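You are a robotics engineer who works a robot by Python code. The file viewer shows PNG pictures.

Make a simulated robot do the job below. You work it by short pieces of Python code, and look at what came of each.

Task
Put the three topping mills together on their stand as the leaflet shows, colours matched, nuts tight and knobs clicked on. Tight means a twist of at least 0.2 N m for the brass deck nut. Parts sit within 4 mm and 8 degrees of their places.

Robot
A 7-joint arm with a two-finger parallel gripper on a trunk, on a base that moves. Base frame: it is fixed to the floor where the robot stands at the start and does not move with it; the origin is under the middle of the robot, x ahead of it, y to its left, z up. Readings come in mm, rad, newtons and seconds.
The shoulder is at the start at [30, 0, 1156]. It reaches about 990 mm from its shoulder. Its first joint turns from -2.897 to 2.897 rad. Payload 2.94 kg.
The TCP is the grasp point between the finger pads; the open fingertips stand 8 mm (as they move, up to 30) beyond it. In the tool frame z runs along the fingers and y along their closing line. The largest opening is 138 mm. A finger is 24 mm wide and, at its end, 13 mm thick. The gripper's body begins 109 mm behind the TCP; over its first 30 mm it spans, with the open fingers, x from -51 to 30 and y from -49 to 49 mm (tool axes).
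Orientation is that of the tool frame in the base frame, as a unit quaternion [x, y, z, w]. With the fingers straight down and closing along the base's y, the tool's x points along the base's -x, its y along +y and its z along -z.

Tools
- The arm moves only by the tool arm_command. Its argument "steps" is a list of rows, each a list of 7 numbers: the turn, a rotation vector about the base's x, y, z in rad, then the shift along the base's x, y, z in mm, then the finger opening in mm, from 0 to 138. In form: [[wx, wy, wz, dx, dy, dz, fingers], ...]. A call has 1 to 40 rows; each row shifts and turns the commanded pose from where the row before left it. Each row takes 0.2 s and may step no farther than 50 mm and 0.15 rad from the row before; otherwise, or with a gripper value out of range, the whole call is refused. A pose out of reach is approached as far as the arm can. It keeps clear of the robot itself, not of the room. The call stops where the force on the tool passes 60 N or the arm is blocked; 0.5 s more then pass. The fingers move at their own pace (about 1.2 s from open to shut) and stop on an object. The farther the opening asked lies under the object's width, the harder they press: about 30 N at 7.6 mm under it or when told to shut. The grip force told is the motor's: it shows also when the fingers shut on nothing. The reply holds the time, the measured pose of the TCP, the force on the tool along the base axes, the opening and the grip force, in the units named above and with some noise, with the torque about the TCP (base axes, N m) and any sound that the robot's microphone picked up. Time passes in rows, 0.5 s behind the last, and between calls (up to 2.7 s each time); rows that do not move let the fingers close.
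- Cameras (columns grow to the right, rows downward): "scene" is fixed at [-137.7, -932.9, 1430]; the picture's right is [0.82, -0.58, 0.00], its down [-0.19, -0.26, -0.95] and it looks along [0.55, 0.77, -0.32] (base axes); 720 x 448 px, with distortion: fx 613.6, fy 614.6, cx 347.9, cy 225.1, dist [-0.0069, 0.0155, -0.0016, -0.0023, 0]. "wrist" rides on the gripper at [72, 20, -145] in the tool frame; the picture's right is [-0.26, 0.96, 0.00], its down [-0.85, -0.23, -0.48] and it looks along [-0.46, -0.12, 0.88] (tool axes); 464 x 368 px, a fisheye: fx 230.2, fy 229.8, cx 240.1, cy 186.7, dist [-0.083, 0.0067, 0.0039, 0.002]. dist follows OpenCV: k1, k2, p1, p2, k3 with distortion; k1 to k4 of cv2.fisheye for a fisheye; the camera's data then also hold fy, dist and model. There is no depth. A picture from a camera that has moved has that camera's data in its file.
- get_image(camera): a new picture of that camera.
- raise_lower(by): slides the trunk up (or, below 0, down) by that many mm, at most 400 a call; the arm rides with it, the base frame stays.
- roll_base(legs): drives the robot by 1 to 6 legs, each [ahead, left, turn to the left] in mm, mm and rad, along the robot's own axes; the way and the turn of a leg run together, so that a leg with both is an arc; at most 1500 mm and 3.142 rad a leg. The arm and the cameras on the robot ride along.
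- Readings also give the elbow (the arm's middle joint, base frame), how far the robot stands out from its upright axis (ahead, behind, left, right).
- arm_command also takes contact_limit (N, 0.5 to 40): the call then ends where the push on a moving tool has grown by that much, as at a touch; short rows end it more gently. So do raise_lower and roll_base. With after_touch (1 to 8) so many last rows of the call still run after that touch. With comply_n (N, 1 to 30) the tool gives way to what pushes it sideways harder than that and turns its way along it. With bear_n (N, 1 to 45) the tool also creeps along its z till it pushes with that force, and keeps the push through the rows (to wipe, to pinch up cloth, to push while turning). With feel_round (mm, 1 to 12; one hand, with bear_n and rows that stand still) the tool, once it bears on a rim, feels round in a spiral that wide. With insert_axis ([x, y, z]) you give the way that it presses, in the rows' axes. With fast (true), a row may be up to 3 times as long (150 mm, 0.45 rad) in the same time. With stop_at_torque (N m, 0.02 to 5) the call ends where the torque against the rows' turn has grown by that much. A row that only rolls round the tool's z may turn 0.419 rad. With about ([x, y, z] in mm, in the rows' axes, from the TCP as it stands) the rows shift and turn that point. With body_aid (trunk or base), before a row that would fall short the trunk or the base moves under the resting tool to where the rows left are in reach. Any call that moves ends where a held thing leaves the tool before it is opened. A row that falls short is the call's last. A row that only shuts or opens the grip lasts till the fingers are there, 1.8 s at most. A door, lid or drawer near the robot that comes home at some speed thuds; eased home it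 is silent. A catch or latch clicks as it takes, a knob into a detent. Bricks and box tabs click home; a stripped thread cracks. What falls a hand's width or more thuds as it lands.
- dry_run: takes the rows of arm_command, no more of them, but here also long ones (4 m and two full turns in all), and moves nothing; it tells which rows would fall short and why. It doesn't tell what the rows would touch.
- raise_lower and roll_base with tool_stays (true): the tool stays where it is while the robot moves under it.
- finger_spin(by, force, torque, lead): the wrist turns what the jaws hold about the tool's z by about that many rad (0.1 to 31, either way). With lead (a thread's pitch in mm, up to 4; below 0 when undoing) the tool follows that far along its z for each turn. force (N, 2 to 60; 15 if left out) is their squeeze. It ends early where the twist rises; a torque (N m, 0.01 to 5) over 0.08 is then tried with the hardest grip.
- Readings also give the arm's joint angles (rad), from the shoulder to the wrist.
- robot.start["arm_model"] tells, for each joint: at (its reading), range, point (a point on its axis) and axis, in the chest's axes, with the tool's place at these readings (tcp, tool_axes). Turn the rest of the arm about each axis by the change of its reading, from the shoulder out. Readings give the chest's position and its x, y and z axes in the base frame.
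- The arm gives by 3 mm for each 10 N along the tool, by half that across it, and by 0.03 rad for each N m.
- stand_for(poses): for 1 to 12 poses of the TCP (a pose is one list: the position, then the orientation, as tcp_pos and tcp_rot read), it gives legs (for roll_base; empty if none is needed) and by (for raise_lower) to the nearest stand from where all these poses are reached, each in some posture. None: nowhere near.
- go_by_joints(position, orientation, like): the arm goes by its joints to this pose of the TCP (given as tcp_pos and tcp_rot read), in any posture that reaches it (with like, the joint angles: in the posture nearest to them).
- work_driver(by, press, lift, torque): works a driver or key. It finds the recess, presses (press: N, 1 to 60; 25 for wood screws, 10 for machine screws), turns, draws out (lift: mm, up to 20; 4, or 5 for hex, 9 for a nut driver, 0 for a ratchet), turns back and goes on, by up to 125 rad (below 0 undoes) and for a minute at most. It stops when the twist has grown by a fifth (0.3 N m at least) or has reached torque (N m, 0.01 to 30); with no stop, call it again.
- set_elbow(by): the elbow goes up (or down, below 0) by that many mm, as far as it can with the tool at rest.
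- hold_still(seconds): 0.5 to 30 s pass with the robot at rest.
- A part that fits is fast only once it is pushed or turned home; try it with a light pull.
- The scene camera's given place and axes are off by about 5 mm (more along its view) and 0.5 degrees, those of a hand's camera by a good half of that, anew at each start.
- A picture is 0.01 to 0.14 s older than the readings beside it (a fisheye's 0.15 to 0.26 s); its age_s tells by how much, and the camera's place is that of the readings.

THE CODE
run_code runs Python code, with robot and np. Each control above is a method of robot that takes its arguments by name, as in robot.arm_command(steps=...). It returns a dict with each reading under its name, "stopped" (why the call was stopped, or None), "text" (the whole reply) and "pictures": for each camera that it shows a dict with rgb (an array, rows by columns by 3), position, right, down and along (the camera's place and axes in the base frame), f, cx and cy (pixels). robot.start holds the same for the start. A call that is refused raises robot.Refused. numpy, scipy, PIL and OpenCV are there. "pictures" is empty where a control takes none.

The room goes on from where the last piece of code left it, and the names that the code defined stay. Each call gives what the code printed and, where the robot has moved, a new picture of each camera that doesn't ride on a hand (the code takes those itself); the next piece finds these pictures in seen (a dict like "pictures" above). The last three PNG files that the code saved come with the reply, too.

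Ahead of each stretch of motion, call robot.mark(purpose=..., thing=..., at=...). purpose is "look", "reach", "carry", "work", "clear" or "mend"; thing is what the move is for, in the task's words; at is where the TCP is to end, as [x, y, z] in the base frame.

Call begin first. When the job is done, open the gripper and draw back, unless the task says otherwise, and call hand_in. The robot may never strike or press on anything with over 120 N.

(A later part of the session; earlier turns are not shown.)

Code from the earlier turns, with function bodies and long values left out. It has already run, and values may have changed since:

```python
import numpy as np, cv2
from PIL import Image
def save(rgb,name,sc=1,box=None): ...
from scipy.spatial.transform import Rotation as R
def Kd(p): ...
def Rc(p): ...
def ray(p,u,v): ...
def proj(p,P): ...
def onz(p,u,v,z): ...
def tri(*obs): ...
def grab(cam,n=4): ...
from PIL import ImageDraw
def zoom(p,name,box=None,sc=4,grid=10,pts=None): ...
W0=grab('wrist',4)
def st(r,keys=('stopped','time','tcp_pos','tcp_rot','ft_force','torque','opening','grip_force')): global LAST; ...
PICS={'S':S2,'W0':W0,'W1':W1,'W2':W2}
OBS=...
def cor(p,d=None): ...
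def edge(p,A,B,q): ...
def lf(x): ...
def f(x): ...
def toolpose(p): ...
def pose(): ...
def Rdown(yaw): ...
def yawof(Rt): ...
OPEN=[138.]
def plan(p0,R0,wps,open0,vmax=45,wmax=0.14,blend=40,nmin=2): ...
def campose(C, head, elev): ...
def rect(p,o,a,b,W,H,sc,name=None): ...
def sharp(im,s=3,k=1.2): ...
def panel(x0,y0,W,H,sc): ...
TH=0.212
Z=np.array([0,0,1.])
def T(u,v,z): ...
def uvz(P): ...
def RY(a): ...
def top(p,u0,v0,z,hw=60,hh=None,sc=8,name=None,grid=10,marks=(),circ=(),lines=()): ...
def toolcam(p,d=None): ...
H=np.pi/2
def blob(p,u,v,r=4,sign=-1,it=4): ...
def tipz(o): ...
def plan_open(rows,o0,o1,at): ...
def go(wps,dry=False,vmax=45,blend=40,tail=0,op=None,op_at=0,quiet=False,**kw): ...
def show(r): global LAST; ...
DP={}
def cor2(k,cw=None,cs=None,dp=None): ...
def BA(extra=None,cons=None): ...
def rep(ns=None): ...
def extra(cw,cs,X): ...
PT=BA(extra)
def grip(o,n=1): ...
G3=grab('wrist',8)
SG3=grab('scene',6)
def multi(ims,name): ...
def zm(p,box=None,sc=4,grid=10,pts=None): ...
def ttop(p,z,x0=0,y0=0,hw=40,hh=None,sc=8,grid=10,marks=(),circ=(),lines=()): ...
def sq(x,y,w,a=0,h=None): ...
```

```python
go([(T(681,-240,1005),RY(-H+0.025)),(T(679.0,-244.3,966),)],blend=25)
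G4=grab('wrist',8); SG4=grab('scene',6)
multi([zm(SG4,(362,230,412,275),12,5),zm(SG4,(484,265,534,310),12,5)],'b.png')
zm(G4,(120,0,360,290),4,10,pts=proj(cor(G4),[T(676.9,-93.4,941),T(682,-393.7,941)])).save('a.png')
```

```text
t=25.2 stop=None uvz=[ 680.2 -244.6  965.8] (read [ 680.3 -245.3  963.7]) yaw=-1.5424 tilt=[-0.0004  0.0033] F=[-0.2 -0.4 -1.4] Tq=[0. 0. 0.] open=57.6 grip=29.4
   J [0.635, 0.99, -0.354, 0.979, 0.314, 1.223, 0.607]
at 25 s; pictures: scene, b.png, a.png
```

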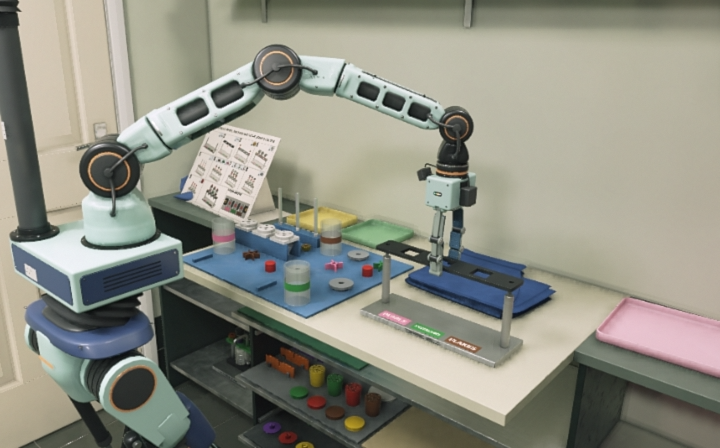

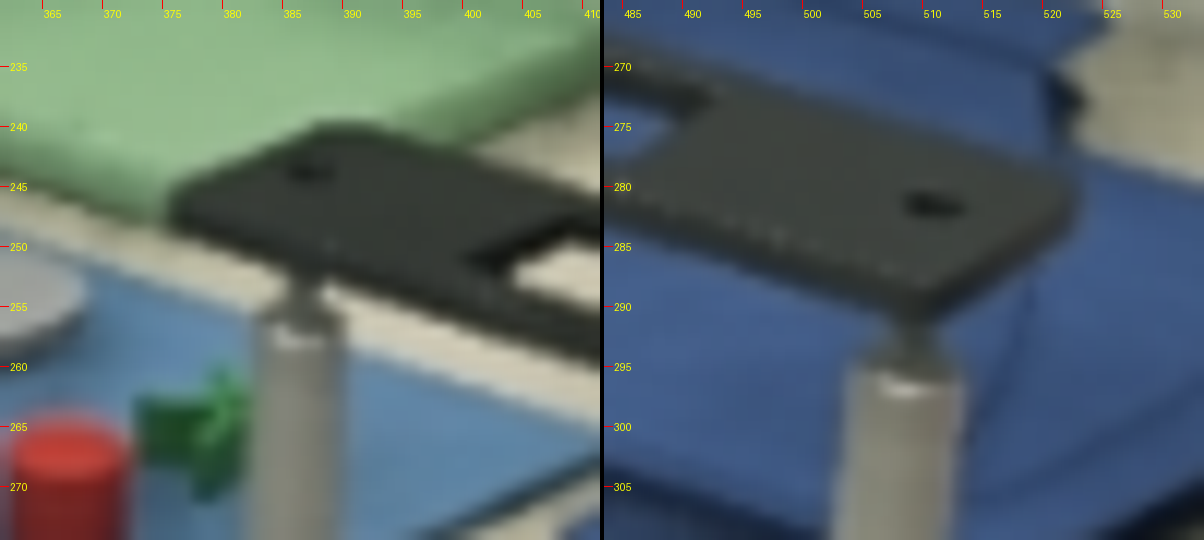

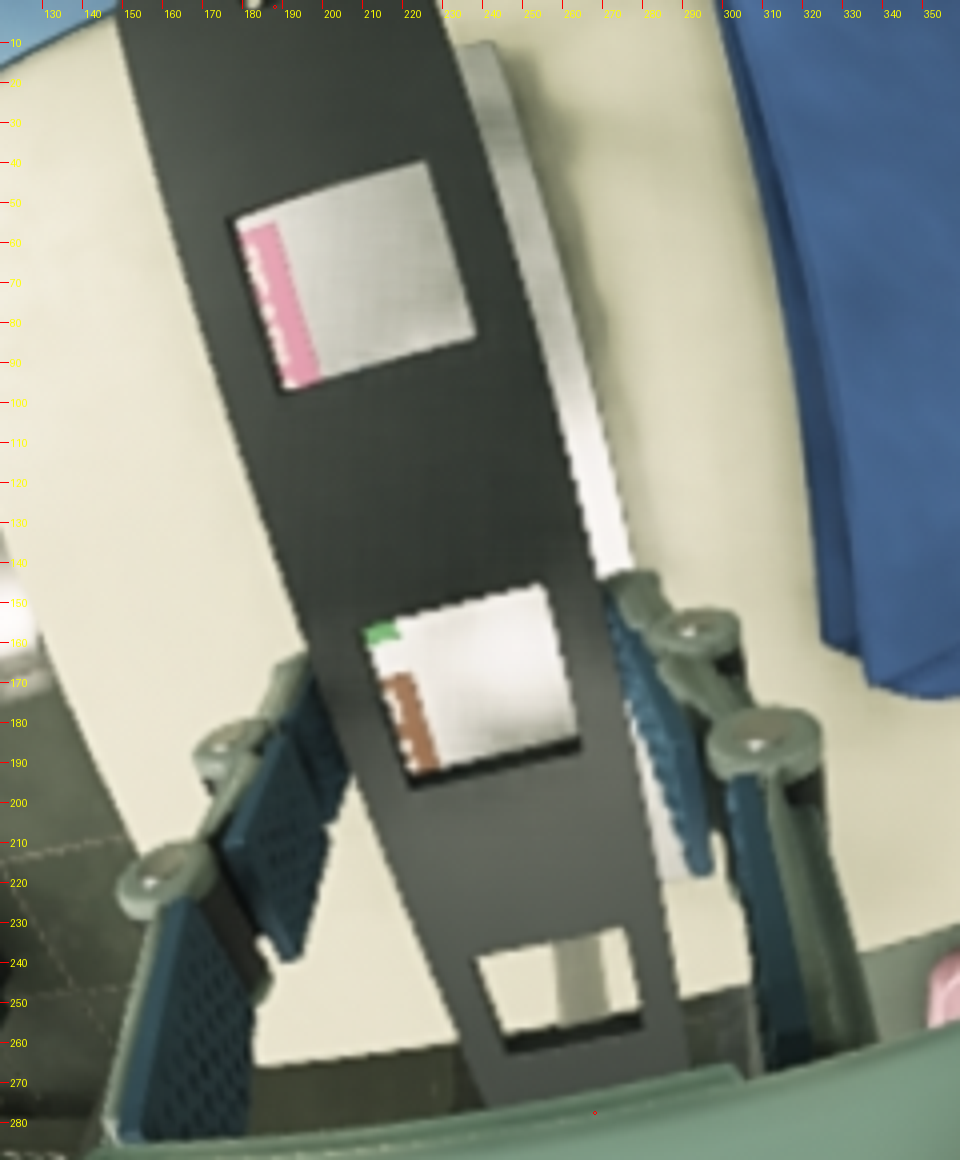

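```python
cs=cor(SG4)
print(proj(cs,[T(676.9,-93.4,953.5),T(682,-393.7,953.5),T(676.9,-93.4,922.8),T(682,-393.7,922.8),T(676.9,-93.4,941),T(682,-393.7,941)]).round(2))
print(blob(SG4,387.1,243.8,3.2),blob(SG4,510.9,281.7,3.8))
p,Rt=pose()
for x in (150.6,-149.4):
    P=p+Rt@np.array([x,0.5+0.007*x,12.3]); print(uvz(P).round(1),proj(cs,P).round(2))
multi([top(G4,682,-393.7,880,25,20,12,grid=5),ttop(G4,12.3,135,0,25,35,8,grid=5)],'a.png')
```

```text
[[386.76 243.54]
 [509.74 280.67]
 [386.32 256.38]
 [508.21 295.19]
 [386.58 248.79]
 [509.11 286.61]]
(387.145, 243.6725) (510.7801582069875, 281.6156888595913)
[677.5 -93.9 954. ] [[387.13 243.33]]
[ 683.9 -393.9  953. ] [[510.29 280.65]]
at 25 s; pictures: a.png
```

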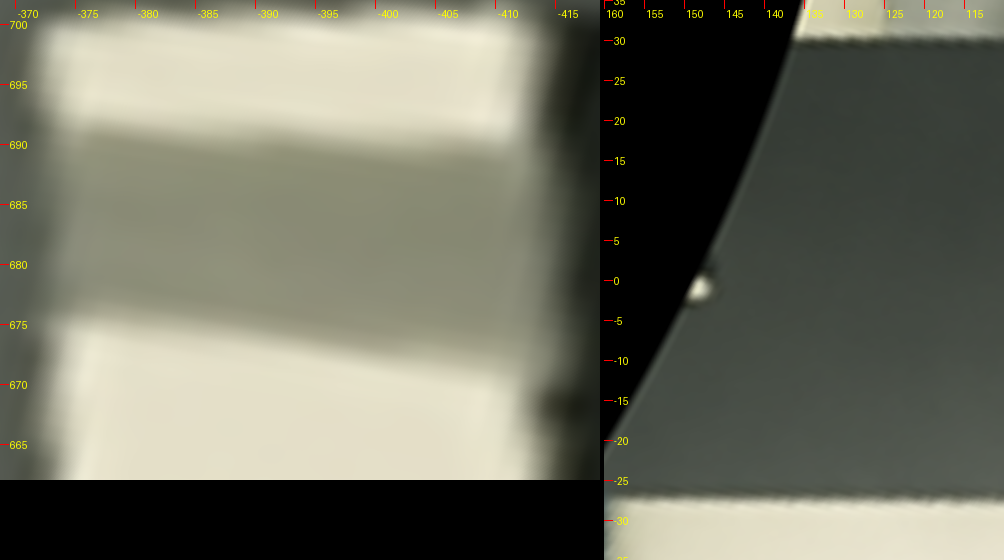

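```python
def rel(steps,op=None,**kw):
    """steps: (du,dv,dz[,dyaw[,(wu,wv)]]) in table axes"""
    rows=[]
    if op is not None: OPEN[0]=float(op)
    for s in steps:
        d=T(*s[:3]); w=Z*(s[3] if len(s)>3 else 0)+(T(s[4][0],s[4][1],0) if len(s)>4 else 0)
        rows.append([float(x) for x in w]+[float(x) for x in d]+[OPEN[0]])
    return show(robot.arm_command(steps=rows,**kw))
rel([(-1.4,0.5,-2,-0.004,(-0.003,0))]+[(0,0,-3)]*9,contact_limit=7)
SG5=grab('scene',6)
multi([zm(SG5,(362,230,412,275),12,5),zm(SG5,(484,265,534,310),12,5)],'b.png')
```

```text
t=27.8 stop=stopped in row 10: the force on the tool changed by as much as was asked; the commanded pose now lies on the row's line, as far along as the tool got uvz=[ 680.9 -244.2  945.4] (read [ 679.9 -244.2  944.5]) yaw=-1.5442 tilt=[-0.0072 -0.0008] F=[ 0.8 -0.4  0.7] Tq=[-0.    0.03 -0.07] open=57.6 grip=30.1
   J [0.63, 1.012, -0.353, 0.995, 0.312, 1.183, 0.613] ["stopped in row 10: the force on the tool changed by as much as was asked; the commanded pose now lies on the row's line, as far along as the tool got"]
at 28 s; pictures: scene, b.png
```

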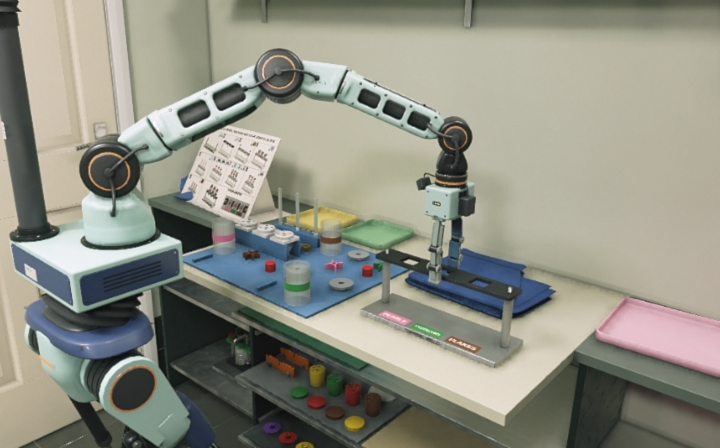

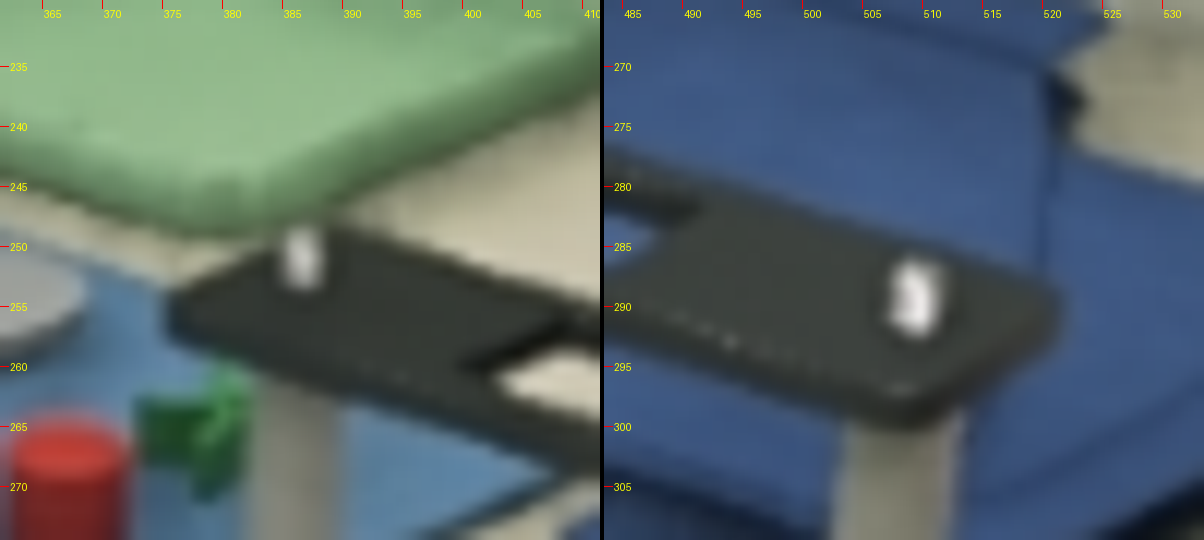

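```python
robot.mark(purpose='clear',thing='deck',at=T(681,-240,1005).tolist())
grip(76)
robot.mark(purpose='reach',thing='brass deck nut',at=T(867,411,841).tolist())
wp=[(T(681,-244,1015),),(T(862,385,1020),RY(0)),(T(867,411,975),)]
go(wp,op=42,op_at=5,dry=True)
go(wp,op=42,op_at=5)
N2=grab('wrist',8); PICS['N2']=N2
zm(N2,None,3,20).save('w.png')
top(N2,860,410,821,50,40,12,'a.png',grid=5,marks=[(866.4,411.2)])
```

```text
t=28.3 stop=None uvz=[ 679.4 -243.7  944.6] (read [ 680.1 -243.9  942.9]) yaw=-1.5434 tilt=[-0.008  -0.0041] F=[-0.1 -0.9  0.4] Tq=[-0.   -0.02 -0.02] open=75.7 grip=0.0
   J [0.63, 1.012, -0.353, 0.997, 0.314, 1.183, 0.613] ['mean force: [0.17, -0.04, 0.01]']
19 every row is in reach
t=32.5 stop=None uvz=[868.7 412.9 974.1] (read [867.2 411.8 973.7]) yaw=-0.0013 tilt=[-0.0028  0.0012] F=[-0.4 -0.4 -1.2] Tq=[-0.   -0.01 -0.01] open=41.7 grip=0.1
   J [-0.272, 1.063, 0.017, 0.759, -0.012, 1.319, 0.3]
at 33 s; pictures: scene, w.png, a.png
```

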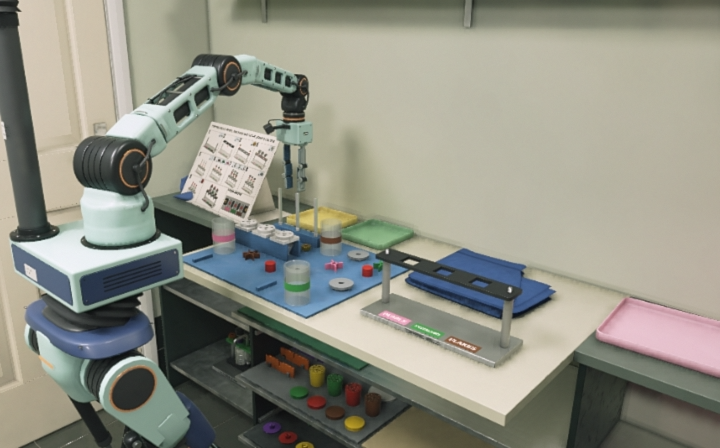

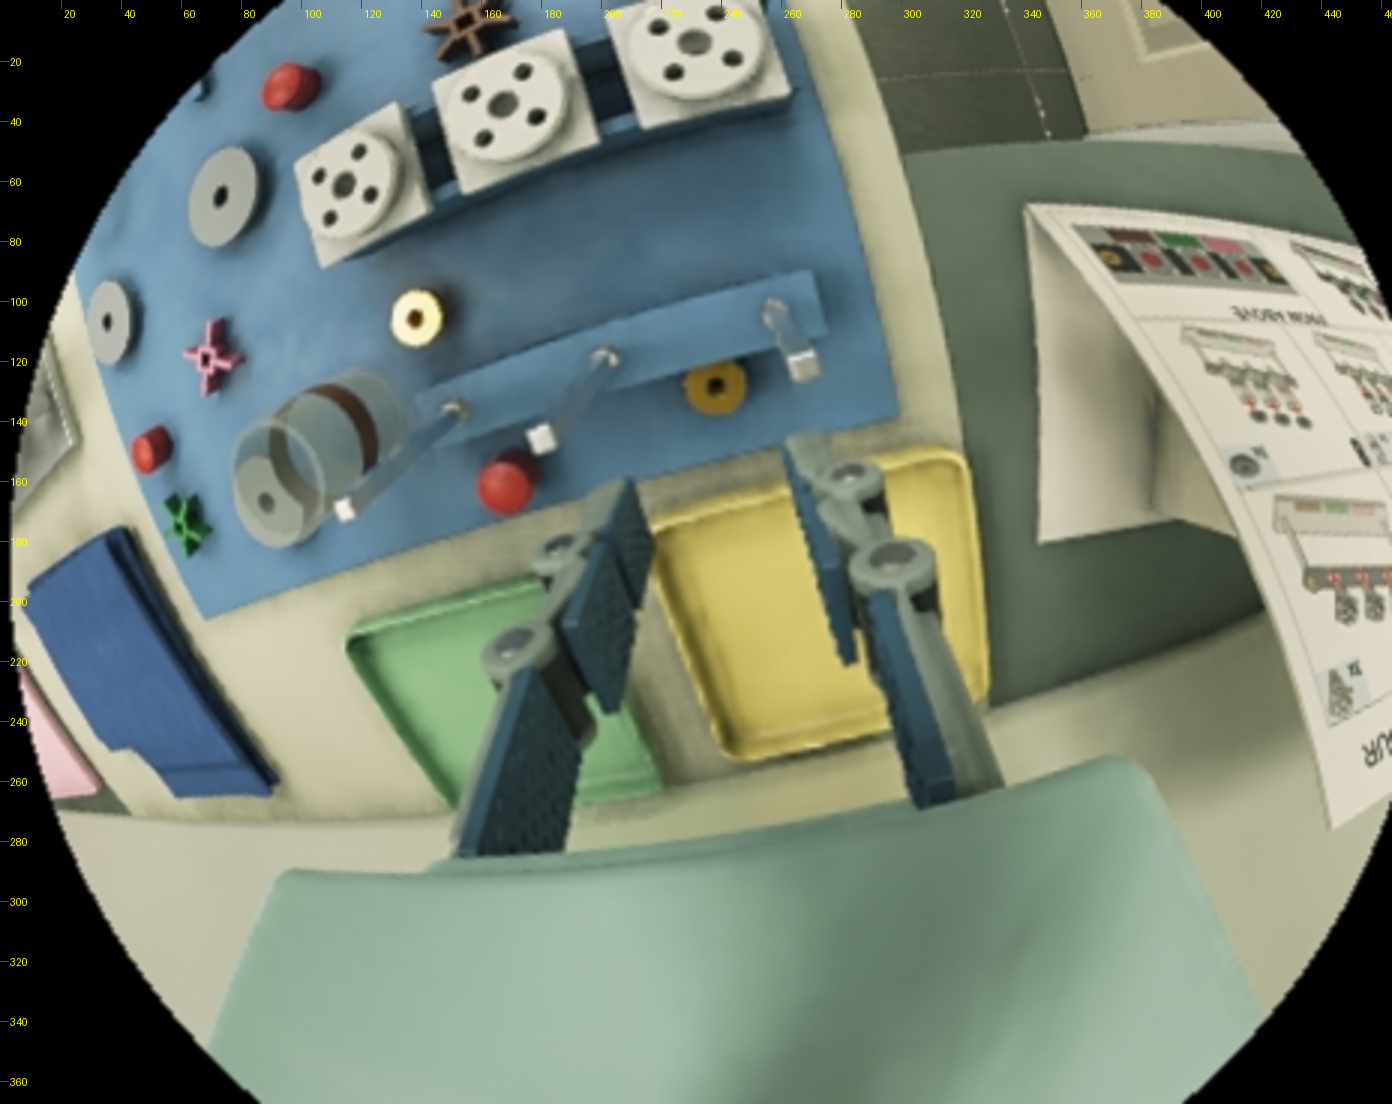

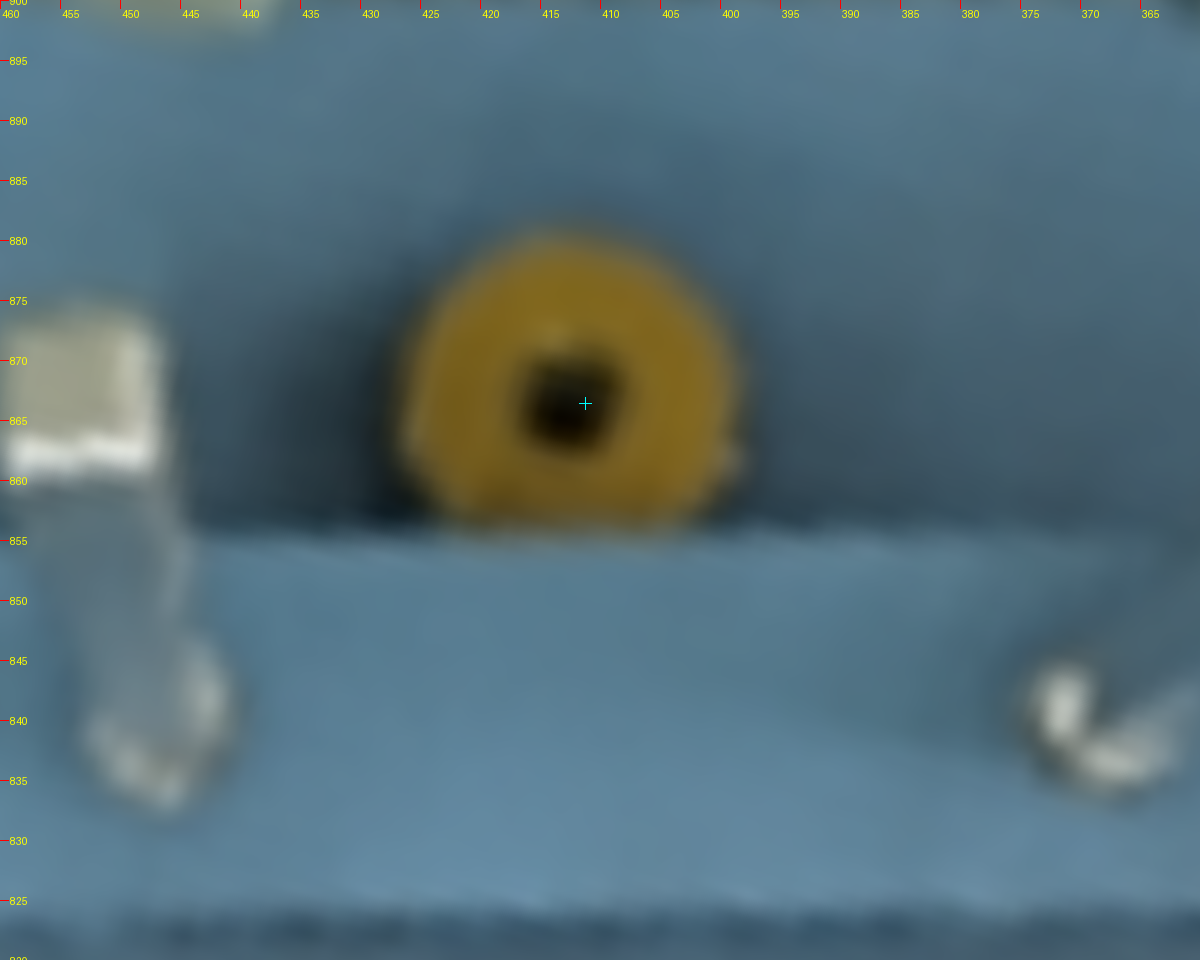

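```python
for n,(x,y),r,s in [('nut2',(716,386),5,-1),('nut1',(415,318),5,-1),('h1',(344,185),6.5,-1),('h2',(503,104),7.5,-1),('h3',(694,42),8,-1),('lidmid',(221,196),6,-1),('lidnear',(107,322),5.5,-1),('pink',(207,359),2.5,-1),('sh2',(541,439),8,1),('sh3',(804,365),8,1),('sh1',(344,510),6.5,1)]:
    b=blob(N2,x/3-.5,y/3-.5,r,s); OBS.setdefault(n,{})['N2']=b; print(n,np.round(b,1))
OBS['sh1']['S']=(315.3,198.0); OBS['sh1']['W3']=(354,231); OBS['sh2']['W3']=(355.7,191)
OBS['rackFL']={'N2':(275,110.5),'W3':(329.5,105),'L1':(62,72)}
OBS['rackNL']={'N2':(270,89.3),'W3':(309.7,106),'L1':(51,62)}
OBS['matFR']['N2']=(68,205.7); OBS['matFL']={'N2':(299.3,137.7),'W3':(346.7,83.7),'L1':(101.2,69.8)}
PT=BA(extra); rep(['nut1','nut2','h1','h2','h3','sh1','sh2','sh3','rackFL','rackNL','matFL','matFR','lidmid','lidnear','pink']); print(DP['N2'].round(4))
c=toolcam(W0); 
def shifted(o):
    q=dict(c); q['position']=c['position']-np.array([0,o/2,tipz(o)]); return q
print('distal cap',tri((shifted(138.3),359,155),(shifted(41.7),283,157.8),(shifted(57.6),292,155.5)))
print('prox cap',tri((shifted(138.3),393,184),(shifted(41.7),298.7,184.5),(shifted(57.6),310.5,182)))
for uv in [(145,290),(220,280),(303,266),(95,290),(200,287),(370,252)]:
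    o,r=ray(c,*uv); print(uv,[(o+r*(z-o[2])/r[2]).round(1) for z in (-109,-115)])
```

```text
nut2 [238.1 128.1]
nut1 [138.  105.7]
h1 [114.2  61.3]
h2 [167.2  34.5]
h3 [231.1  13.7]
lidmid [73.2 65. ]
lidnear [ 35.3 106.9]
pink [ 68.  119.4]
sh2 [180.1 145.7]
sh3 [266.5 120.4]
sh1 [114.2 169.6]
cal w [ 1.8521  0.2668 -6.6612 -0.0019 -0.0011 -0.0054] sd [0.5047 0.5697 0.9592 0.0019 0.0013 0.0013] cost 76.6
nut1 [787.2 283.2 820.4] {'S': [0.2, 0.1], 'W0': [0.6, -0.1], 'W3': [0.1, -0.0], 'N2': [-0.1, -0.0]}
nut2 [865.  412.3 822.9] {'L1': [-0.2, 0.0], 'W2': [-0.0, -0.6], 'N2': [0.1, 0.2]}
h1 [716.7 293.8 871.5] {'W2': [-0.1, -0.2], 'S': [0.3, -0.3], 'W3': [0.1, -0.1], 'W4': [-0.1, -0.1], 'N2': [-0.2, -0.1]}
h2 [716.4 369.3 871.9] {'W2': [0.2, -0.1], 'W1': [-0.3, -0.1], 'W3': [0.1, 0.0], 'W4': [-0.0, -0.2], 'N2': [-0.4, 0.0]}
h3 [715.9 444.8 871.1] {'W2': [-0.1, 0.1], 'W1': [-0.2, 0.4], 'W3': [-0.2, -0.4], 'N2': [-0.1, -0.1]}
sh1 [837.4 294.2 946.4] {'N2': [-0.2, -0.1], 'S': [0.1, -0.0], 'W3': [0.3, -0.2]}
sh2 [836.7 370.3 947.3] {'S': [-0.1, 0.1], 'W1': [0.3, 0.2], 'N2': [-0.2, 0.1], 'W3': [-0.1, -0.6]}
sh3 [835.3 445.1 947.8] {'L1': [-0.1, -0.3], 'S': [-0.5, 0.0], 'W1': [0.4, 0.1], 'W3': [-0.2, 0.3], 'N2': [0.1, 0.3]}
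rackFL [850.2 465.4 835.6] {'N2': [0.1, -0.0], 'W3': [-0.5, 1.0], 'L1': [0.6, 0.2]}
rackNL [820.3 466.  836.4] {'N2': [0.2, -0.6], 'W3': [3.0, 2.6], 'L1': [0.2, -0.1]}
matFL [904.8 495.4 805.8] {'N2': [0.1, 0.3], 'W3': [-0.4, 0.1], 'L1': [-0.1, -0.0]}
matFR [908.7  -4.7 803.7] {'W2': [0.2, -0.2], 'S': [0.2, -0.6], 'W4': [-0.8, 0.0], 'N2': [0.1, 0.1]}
lidmid [657.9 181.2 819.2] {'W2': [0.2, 0.1], 'S': [0.2, 0.1], 'W1': [0.1, -0.3], 'W0': [-0.2, 0.2], 'W3': [0.1, -0.0], 'N2': [-0.2, -0.3]}
lidnear [671.9  40.7 819.2] {'S': [0.0, -0.0], 'W1': [0.0, -0.1], 'N2': [-0.0, 0.0]}
pink [745.7 135.5 820.9] {'W2': [-0.7, 0.5], 'S': [-0.0, -0.2], 'W1': [-0.1, 0.1], 'W3': [0.1, -0.3], 'W4': [-0.1, 0.0], 'N2': [0.3, -0.3]}
[-0.1869  0.1201 -1.5873  0.0001 -0.0002  0.0001]
distal cap (array([ 14. ,  13.6, -38.1]), [0.3, 0.9, 1.0])
prox cap (array([ 13.4,  15.7, -76.5]), [0.5, 0.8, 1.0])
(145, 290) [array([  20.6,  -27.2, -109. ]), array([  28.2,  -20.2, -115. ])]
(220, 280) [array([  23.3,    2.2, -109. ]), array([  30.5,    5.1, -115. ])]
(303, 266) [array([  22.6,   26.9, -109. ]), array([  29.9,   26.2, -115. ])]
(95, 290) [array([  19.,  -58., -109.]), array([  26.9,  -46.6, -115. ])]
(200, 287) [array([  20.8,   -5.3, -109. ]), array([  28.4,   -1.4, -115. ])]
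(370, 252) [array([  19.4,   49.2, -109. ]), array([  27.3,   45.4, -115. ])]
at 33 s; pictures: none, as the robot has not moved
```

```python
P=onz(cor(N2),*OBS['nut2']['N2'],820.5); print(uvz(P))
go([(T(866.3,412.3,880),)],vmax=35)
N2b=grab('wrist',8); PICS['N2b']=N2b
top(N2b,860,410,820.5,40,35,12,'a.png',grid=5,marks=[(866.3,412.3)],circ=[(866.3,412.3,14)])
zm(N2b,(140,60,340,260),5,10).save('w.png')
```

```text
[865.6577802  412.16880257 820.5       ]
t=33.9 stop=None uvz=[865.8 410.3 881. ] (read [864.4 409.6 881.1]) yaw=-0.0016 tilt=[-0.0017  0.0034] F=[-0.8 -0.3 -0.2] Tq=[-0.02  0.02 -0.03] open=41.7 grip=0.1
   J [-0.271, 1.161, 0.016, 0.845, -0.012, 1.138, 0.298]
at 34 s; pictures: scene, a.png, w.png
```

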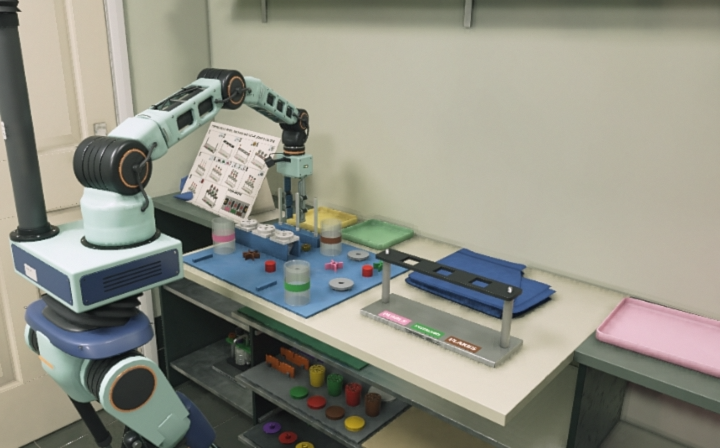

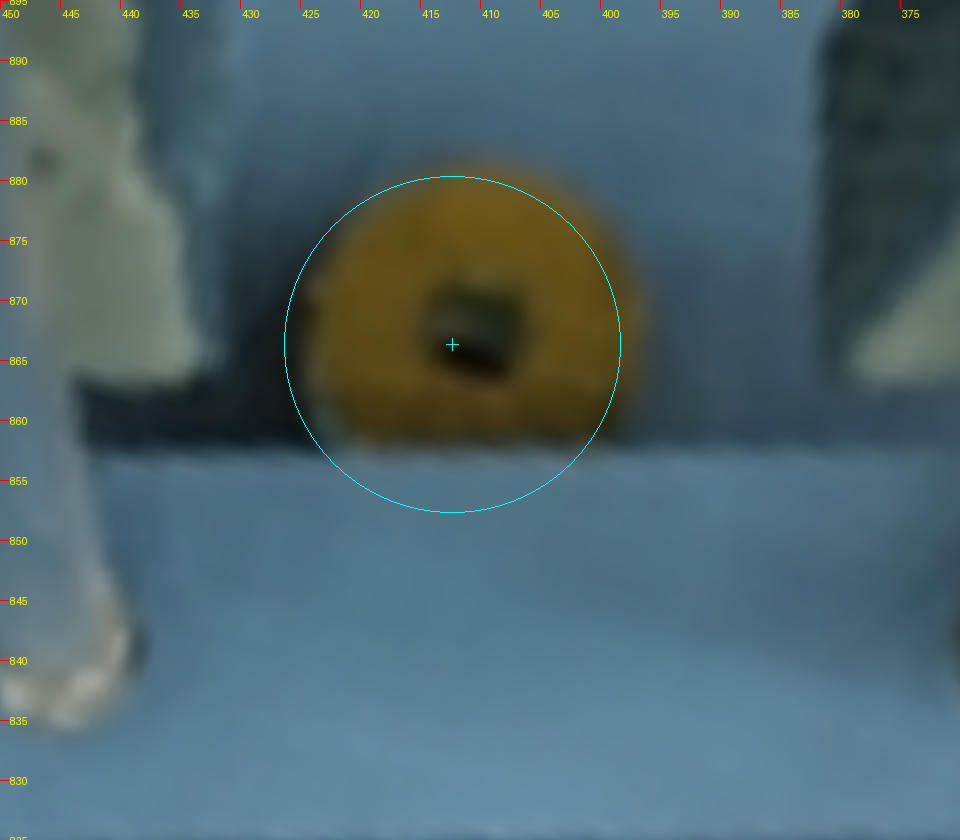

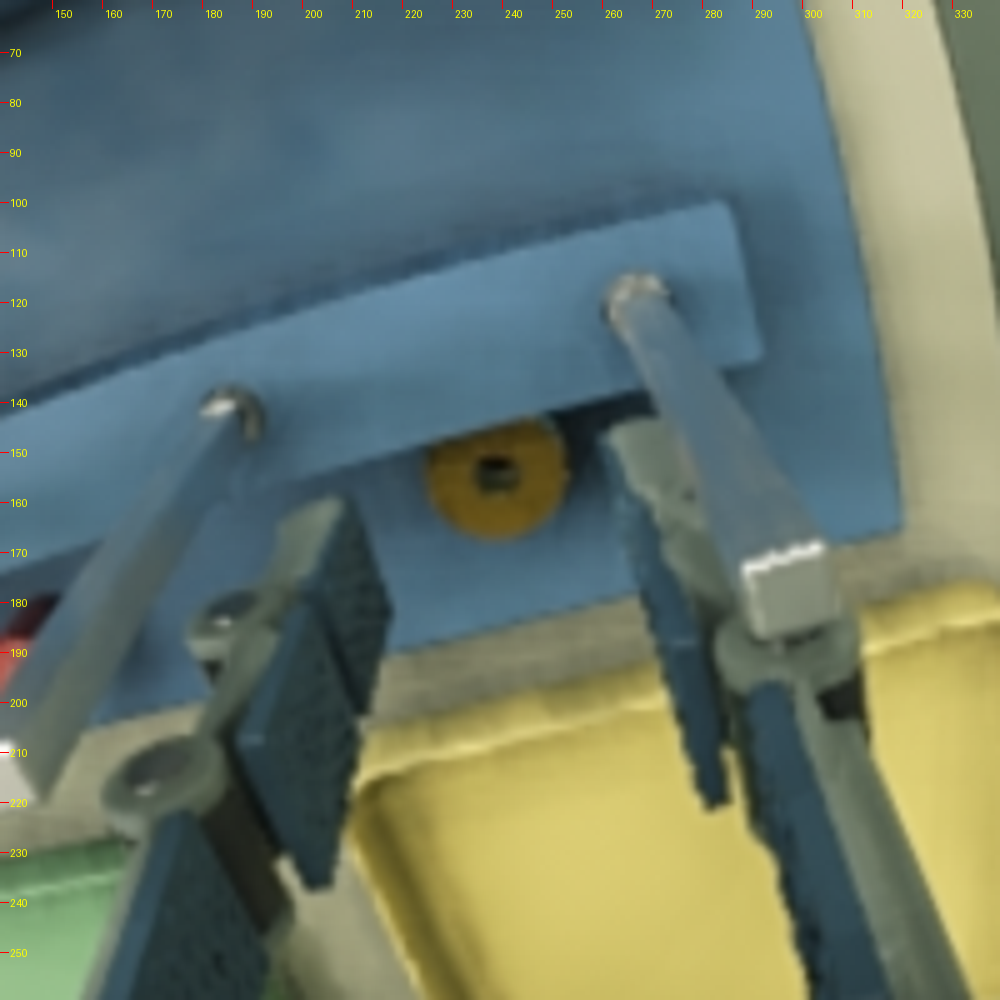

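```python
rel([(1.8,0,-18),(0,0,-15),(0,0,-8)],contact_limit=6)
grip(17,2)
N2c=grab('wrist',8)
p,Rt=pose()
multi([ttop(N2c,p[2]-820.5,0,0,30,30,12,5,circ=[(0,0,14)]),zm(N2c,(180,120,300,240),6,10)],'a.png')
```

```text
t=36.0 stop=None uvz=[865.4 411.  837.4] (read [865.9 408.9 838.2]) yaw=-0.0037 tilt=[-0.0026  0.0038] F=[ 0.4 -0.6 -0.8] Tq=[-0.04 -0.01 -0.01] open=41.7 grip=0.0
   J [-0.269, 1.23, 0.016, 0.827, -0.012, 1.084, 0.297] 
t=37.1 stop=None uvz=[865.4 411.1 837. ] (read [865.9 408.9 837.8]) yaw=-0.0038 tilt=[-0.0028  0.0037] F=[ 0.4 -0.6 -0.3] Tq=[ 0.    0.   -0.01] open=25.1 grip=28.3
   J [-0.271, 1.232, 0.016, 0.826, -0.012, 1.084, 0.297] ['mean force: [0.0, 0.05, 0.22]']
at 37 s; pictures: scene, a.png
```

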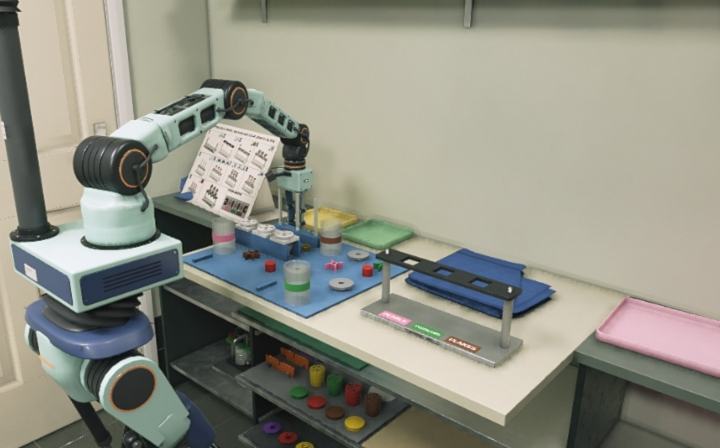

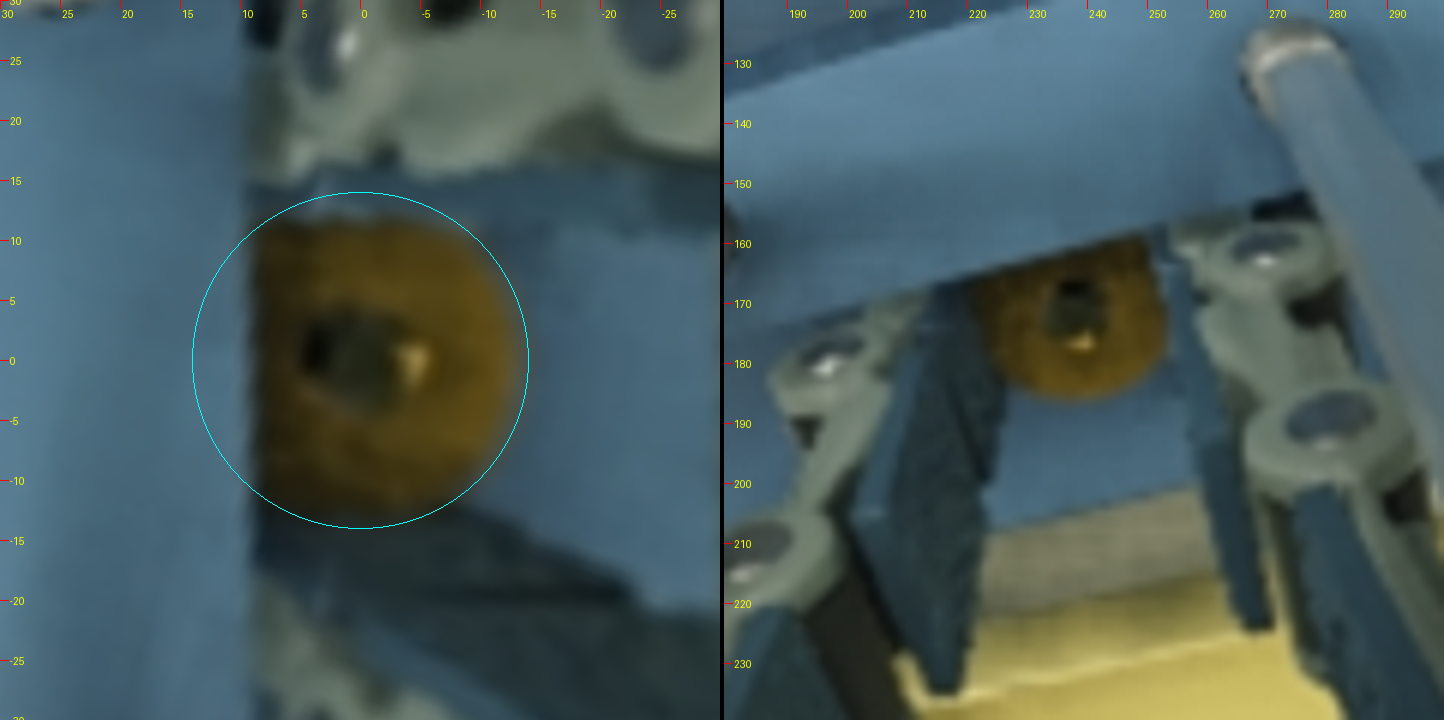

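```python
# track the commanded pose; readings carry ~1 mm noise, so fuse them as a running mean offset
class Trk: pass
K=Trk()
def resync(w=1.0):
    p,Rt=pose(); K.p=(p+np.array(LAST['tcp_pos']))/2; K.R=Rt; K.n=w
resync(); K.p[2]=839.0
def cmd(rows,**kw):
    r=robot.arm_command(steps=rows,**kw); global LAST; LAST=r
    OPEN[0]=rows[-1][6]
    special=any(k in kw for k in ('bear_n','comply_n','feel_round','about'))
    for x in rows: K.p=K.p+np.array(x[3:6]); K.R=R.from_rotvec(x[:3]).as_matrix()@K.R
    p,Rt=pose(); m=(p+np.array(r['tcp_pos']))/2
    if r['stopped'] or special or np.linalg.norm(m-K.p)>5:
        if not r['stopped'] and not special: print('!! off',uvz(m-K.p))
        K.p=m; K.R=Rt; K.n=1
    else:
        d=sum(np.linalg.norm(x[3:6]) for x in rows)
        if d>60:
            K.n=min(K.n+1,4); print('   dev',uvz(m-K.p).round(1),uvz(R.from_matrix(Rt@K.R.T).as_rotvec()).round(4))
            K.p=K.p+(m-K.p)/K.n; K.R=R.from_rotvec(R.from_matrix(Rt@K.R.T).as_rotvec()/K.n).as_matrix()@K.R
    show(r); print('   K',uvz(K.p).round(1),'yaw',round(yawof(K.R)-TH,4),uvz(K.R[:,2])[:2].round(4)); return r
def go(wps,dry=False,vmax=45,blend=40,tail=0,op=None,op_at=0,**kw):
    rows=plan(K.p,K.R,[w[:2] for w in wps],OPEN[0],vmax=vmax,blend=blend)
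    if op is not None: plan_open(rows,OPEN[0],op,op_at if isinstance(op_at,int) else int(op_at*len(rows)))
    rows+=[[0,0,0,0,0,0,rows[-1][6]] for i in range(tail)]
    t=robot.dry_run(steps=rows[:40])['text']
    if dry: print(len(rows),t); return rows
    if 'every row is in reach' not in t: raise RuntimeError(t)
    for i in range(0,len(rows),40):
        r=cmd(rows[i:i+40],**kw)
        if r['stopped']: break
    return r
def rel(steps,op=None,**kw):
    rows=[]; o=OPEN[0] if op is None else float(op)
    for s in steps:
        d=T(*s[:3]); w=Z*(s[3] if len(s)>3 else 0)+(T(s[4][0],s[4][1],0) if len(s)>4 else 0)
        rows.append([float(x) for x in w]+[float(x) for x in d]+[o])
    return cmd(rows,**kw)
def grip(o,n=1): return cmd([[0,0,0,0,0,0,float(o)]]*n)
def here(dz=0,z=None):
    p=K.p.copy(); p[2]=p[2]+dz if z is None else z; return p
STL=(676.9,-93.5); STR=(682.0,-393.7)
robot.mark(purpose='carry',thing='brass deck nut',at=T(*STL,972).tolist())
go([(here(z=1025),),(T(705,-70,1025),RY(0)),(T(STL[0]+18,STL[1],992),)],blend=30)
C1=grab('wrist',8); SC1=grab('scene',6)
multi([zm(C1,(180,110,300,230),6,10),ttop(C1,K.p[2]-941,15,0,25,25,14,5,marks=[(18,0)])],'a.png')
multi([ttop(C1,18.5,0,0,25,25,12,5,circ=[(0,0,13),(0,0,4)]),zm(SC1,(365,205,425,265),10,5)],'b.png')
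```

```text
dev [2.3 1.1 0.3] [-0.0049  0.0029 -0.0025]
t=41.1 stop=None uvz=[697.8 -92.8 993.2] (read [696.6 -92.1 991.5]) yaw=-0.0026 tilt=[-0.0029 -0.0049] F=[ 0.1 -0.2 -1.6] Tq=[ 0.02  0.02 -0.03] open=25.1 grip=28.2
   J [0.545, 0.677, -0.059, 1.436, 0.037, 1.026, -0.595] 
   K [696.  -93.  992.2] yaw -0.0013 [-0.0014 -0.0024]
at 41 s; pictures: scene, a.png, b.png
```

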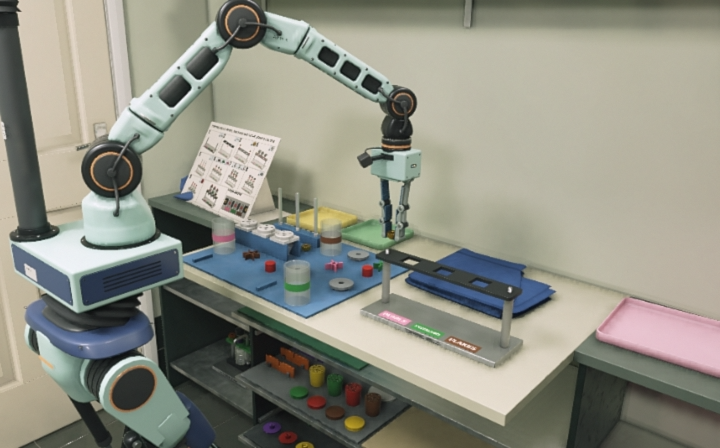

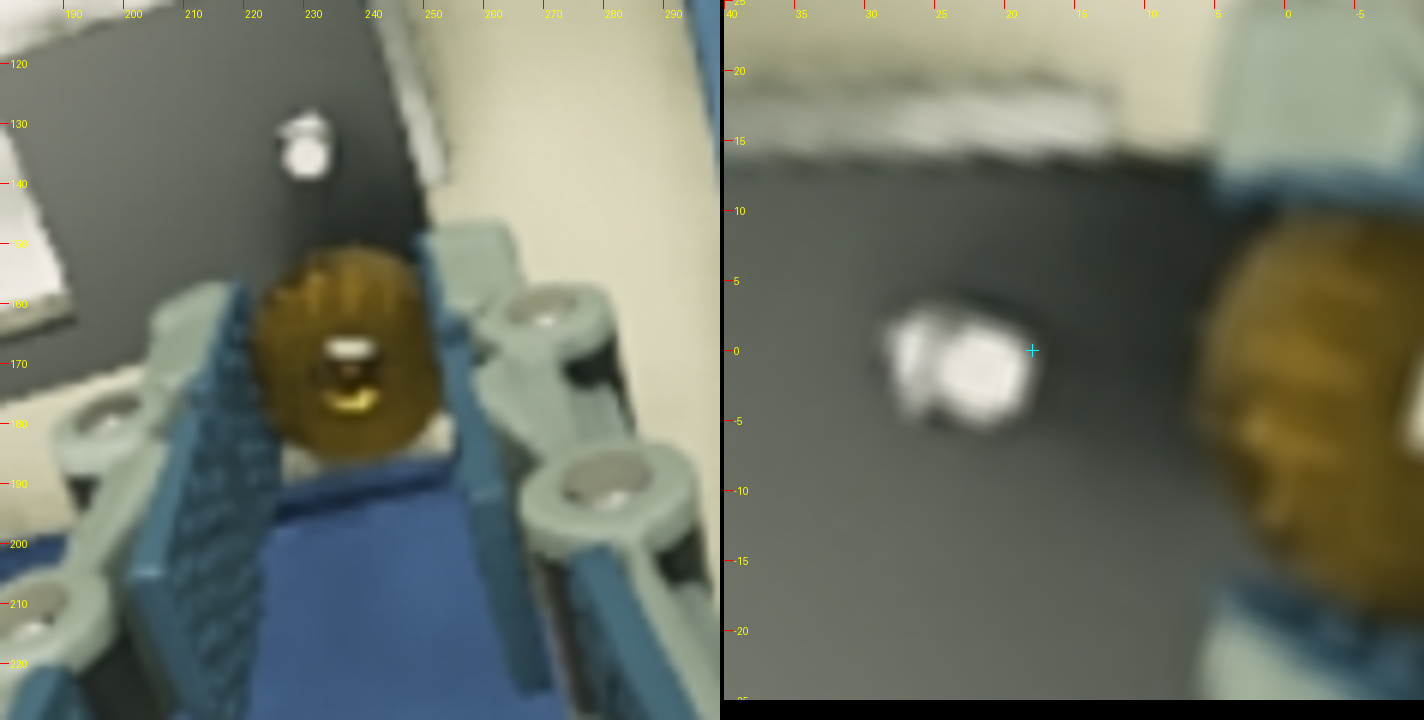

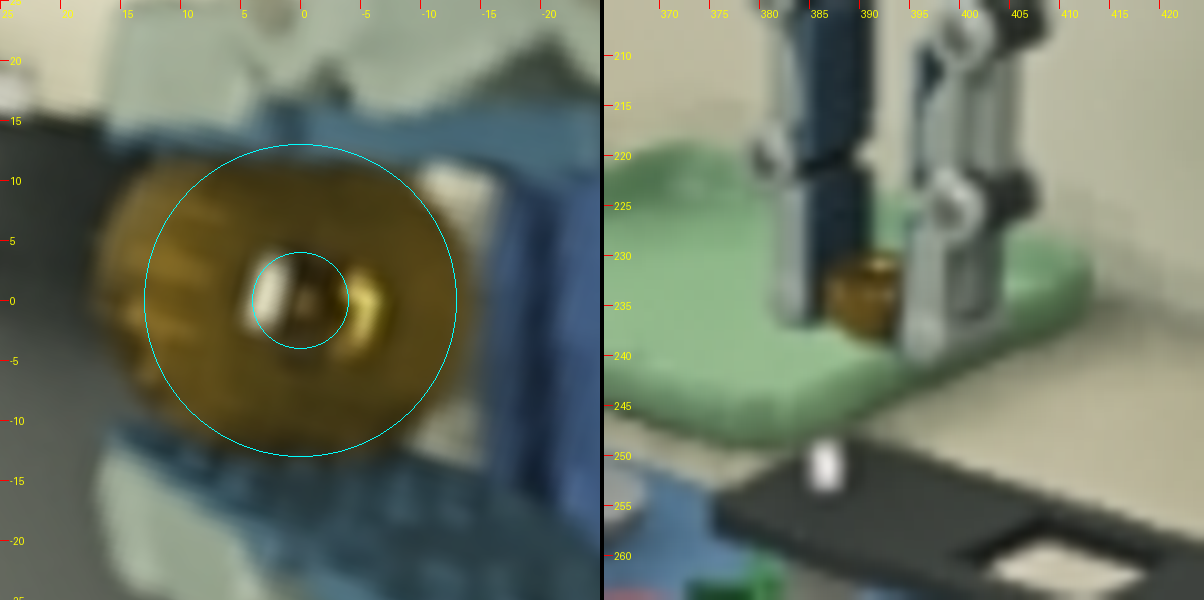

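```python
rel([(-10,-0.3,-3),(-8,-0.3,-4),(-3.3,-0.1,-4,0,(0.003,-0.002))])
SC=grab('scene',6); a=zm(SC,(365,220,415,265),12,5)
rel([(0,0,-2)]*7,contact_limit=4)
SC=grab('scene',6); C2=grab('wrist',6)
multi([a,zm(SC,(365,220,415,265),12,5)],'a.png'); zm(C2,(180,110,300,230),6,10).save('b.png')
```

```text
t=42.2 stop=None uvz=[676.3 -93.7 981.2] (read [675.2 -93.3 981.1]) yaw=-0.0036 tilt=[0.0067 0.0002] F=[ 0.2  1.1 -1.1] Tq=[0.   0.01 0.01] open=25.1 grip=28.4
   J [0.572, 0.644, -0.058, 1.529, 0.047, 0.963, -0.628] 
   K [674.7 -93.7 981.2] yaw -0.0013 [0.0006 0.0006]
t=44.3 stop=stopped in row 7: the force on the tool changed by as much as was asked; the commanded pose now lies on the row's line, as far along as the tool got uvz=[675.9 -92.1 967.7] (read [676.2 -94.1 966.8]) yaw=0.0000 tilt=[0.0065 0.0007] F=[3.2 1.1 0.1] Tq=[ 0.04 -0.03  0.04] open=25.1 grip=28.4
   J [0.572, 0.663, -0.056, 1.538, 0.049, 0.934, -0.63] ["stopped in row 7: the force on the tool changed by as much as was asked; the commanded pose now lies on the row's line, as far along as the tool got"]
   K [676.1 -93.1 967.2] yaw 0.0 [0.0065 0.0007]
at 44 s; pictures: scene, a.png, b.png
```

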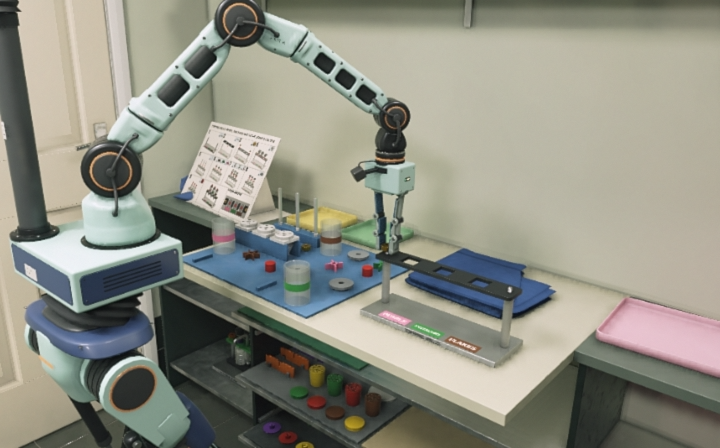

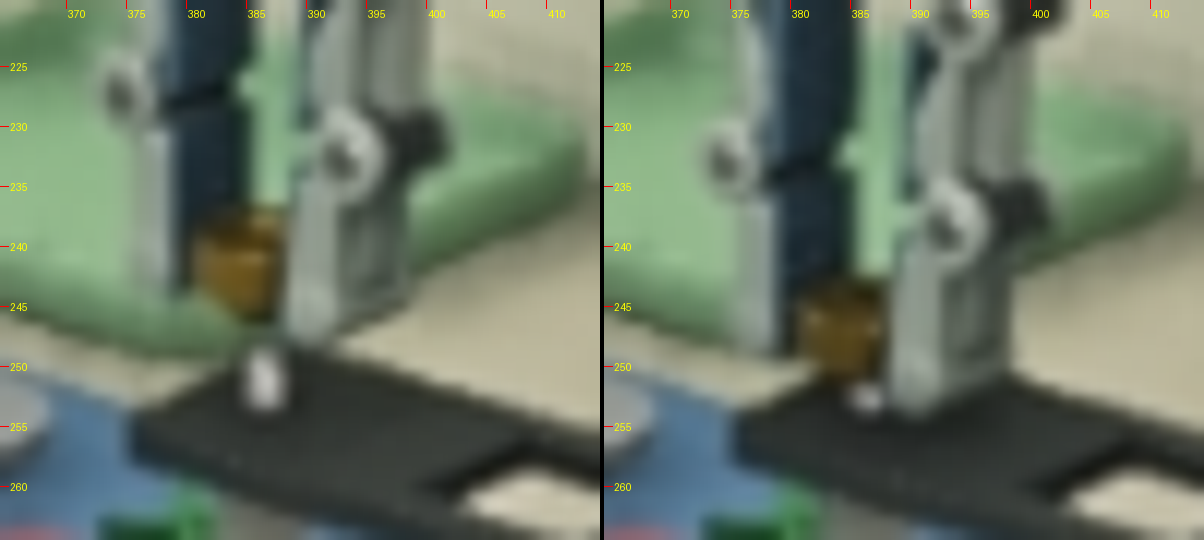

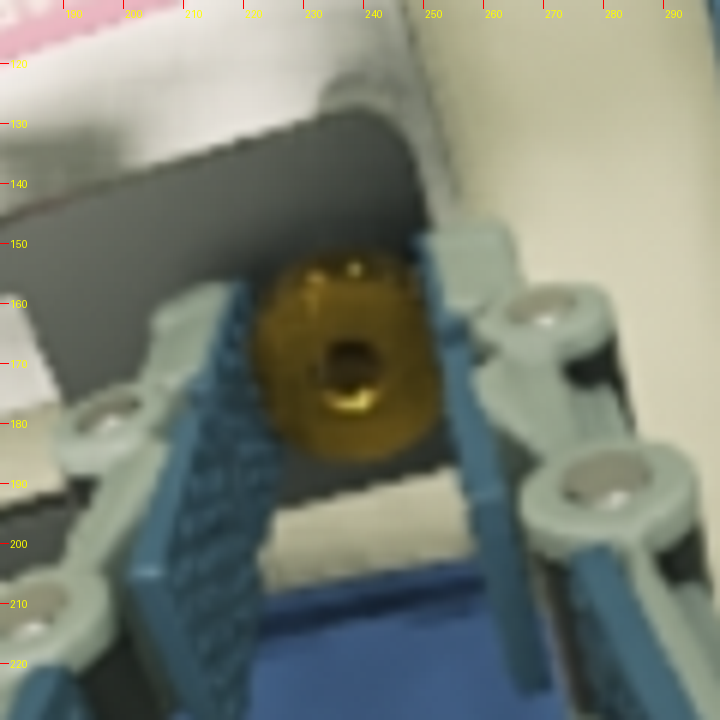

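```python
robot.mark(purpose='work',thing='brass deck nut',at=T(*STL,964).tolist())
rel([(0.6,0.2,-0.5,0,(0,0.003))]+[(0,0,-0.8)]*3,contact_limit=4)
r=robot.finger_spin(by=31,force=15,torque=0.32,lead=1.25); show(r); print(r['text']); resync()
SC=grab('scene',6); C2=grab('wrist',6)
multi([zm(C2,(180,110,300,230),6,10),zm(SC,(365,220,415,265),12,5)],'a.png')
```

```text
t=45.7 stop=stopped in row 4: the force on the tool changed by as much as was asked; the commanded pose now lies on the row's line, as far along as the tool got uvz=[676.4 -93.5 967.4] (read [676.3 -94.1 966.8]) yaw=0.0008 tilt=[0.0027 0.0011] F=[ 1.3  0.1 -0.1] Tq=[ 0.01 -0.03  0.02] open=25.1 grip=28.6
   J [0.569, 0.667, -0.058, 1.532, 0.045, 0.941, -0.627] ["stopped in row 4: the force on the tool changed by as much as was asked; the commanded pose now lies on the row's line, as far along as the tool got"]
   K [676.4 -93.8 967.1] yaw 0.0008 [0.0027 0.0011]
t=111.6 stop=None uvz=[676.3 -92.9 962.9] (read [675.8 -94.  963.3]) yaw=2.4253 tilt=[ 0.0128 -0.0049] F=[-0.3 -0.1 -0.4] Tq=[ 0.01 -0.    0.01] open=38.0 grip=0.0
   J [0.059, 0.838, -0.846, 1.55, 0.696, 1.061, 2.784] ['mean force: [-0.01, 0.21, -0.02]', 'fingers rolled: 22.689', 'strokes: 8']
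time: 111.6
tcp_pos: [680.4, 50.3, 963.3]
tcp_rot: [0.968, -0.25, 0.007, -0.001]
ft_force: [-0.3, -0.2, -0.4]
mean force: [-0.01, 0.21, -0.02]
torque: [0.01, 0.0, 0.01]
opening: 38.0
grip_force: 0.0
joint angles: [0.059, 0.838, -0.846, 1.55, 0.696, 1.061, 2.784]
elbow: [452.8, 278.8, 1380.9]
trunk travel left (down, up): [-376.0, 78.0]
robot x, y, heading: [134.6, 251.3, 0.224]
stands out: [542.0, 283.0, 283.0, 401.0]
chest position: [139.6, 250.7, 1156.6]
chest axes: [[0.975, 0.2222, 0.0], [-0.2222, 0.975, 0.0], [0.0, 0.0, 1.0]]
fingers rolled: 22.689
strokes: 8
at 112 s; pictures: scene, a.png
```

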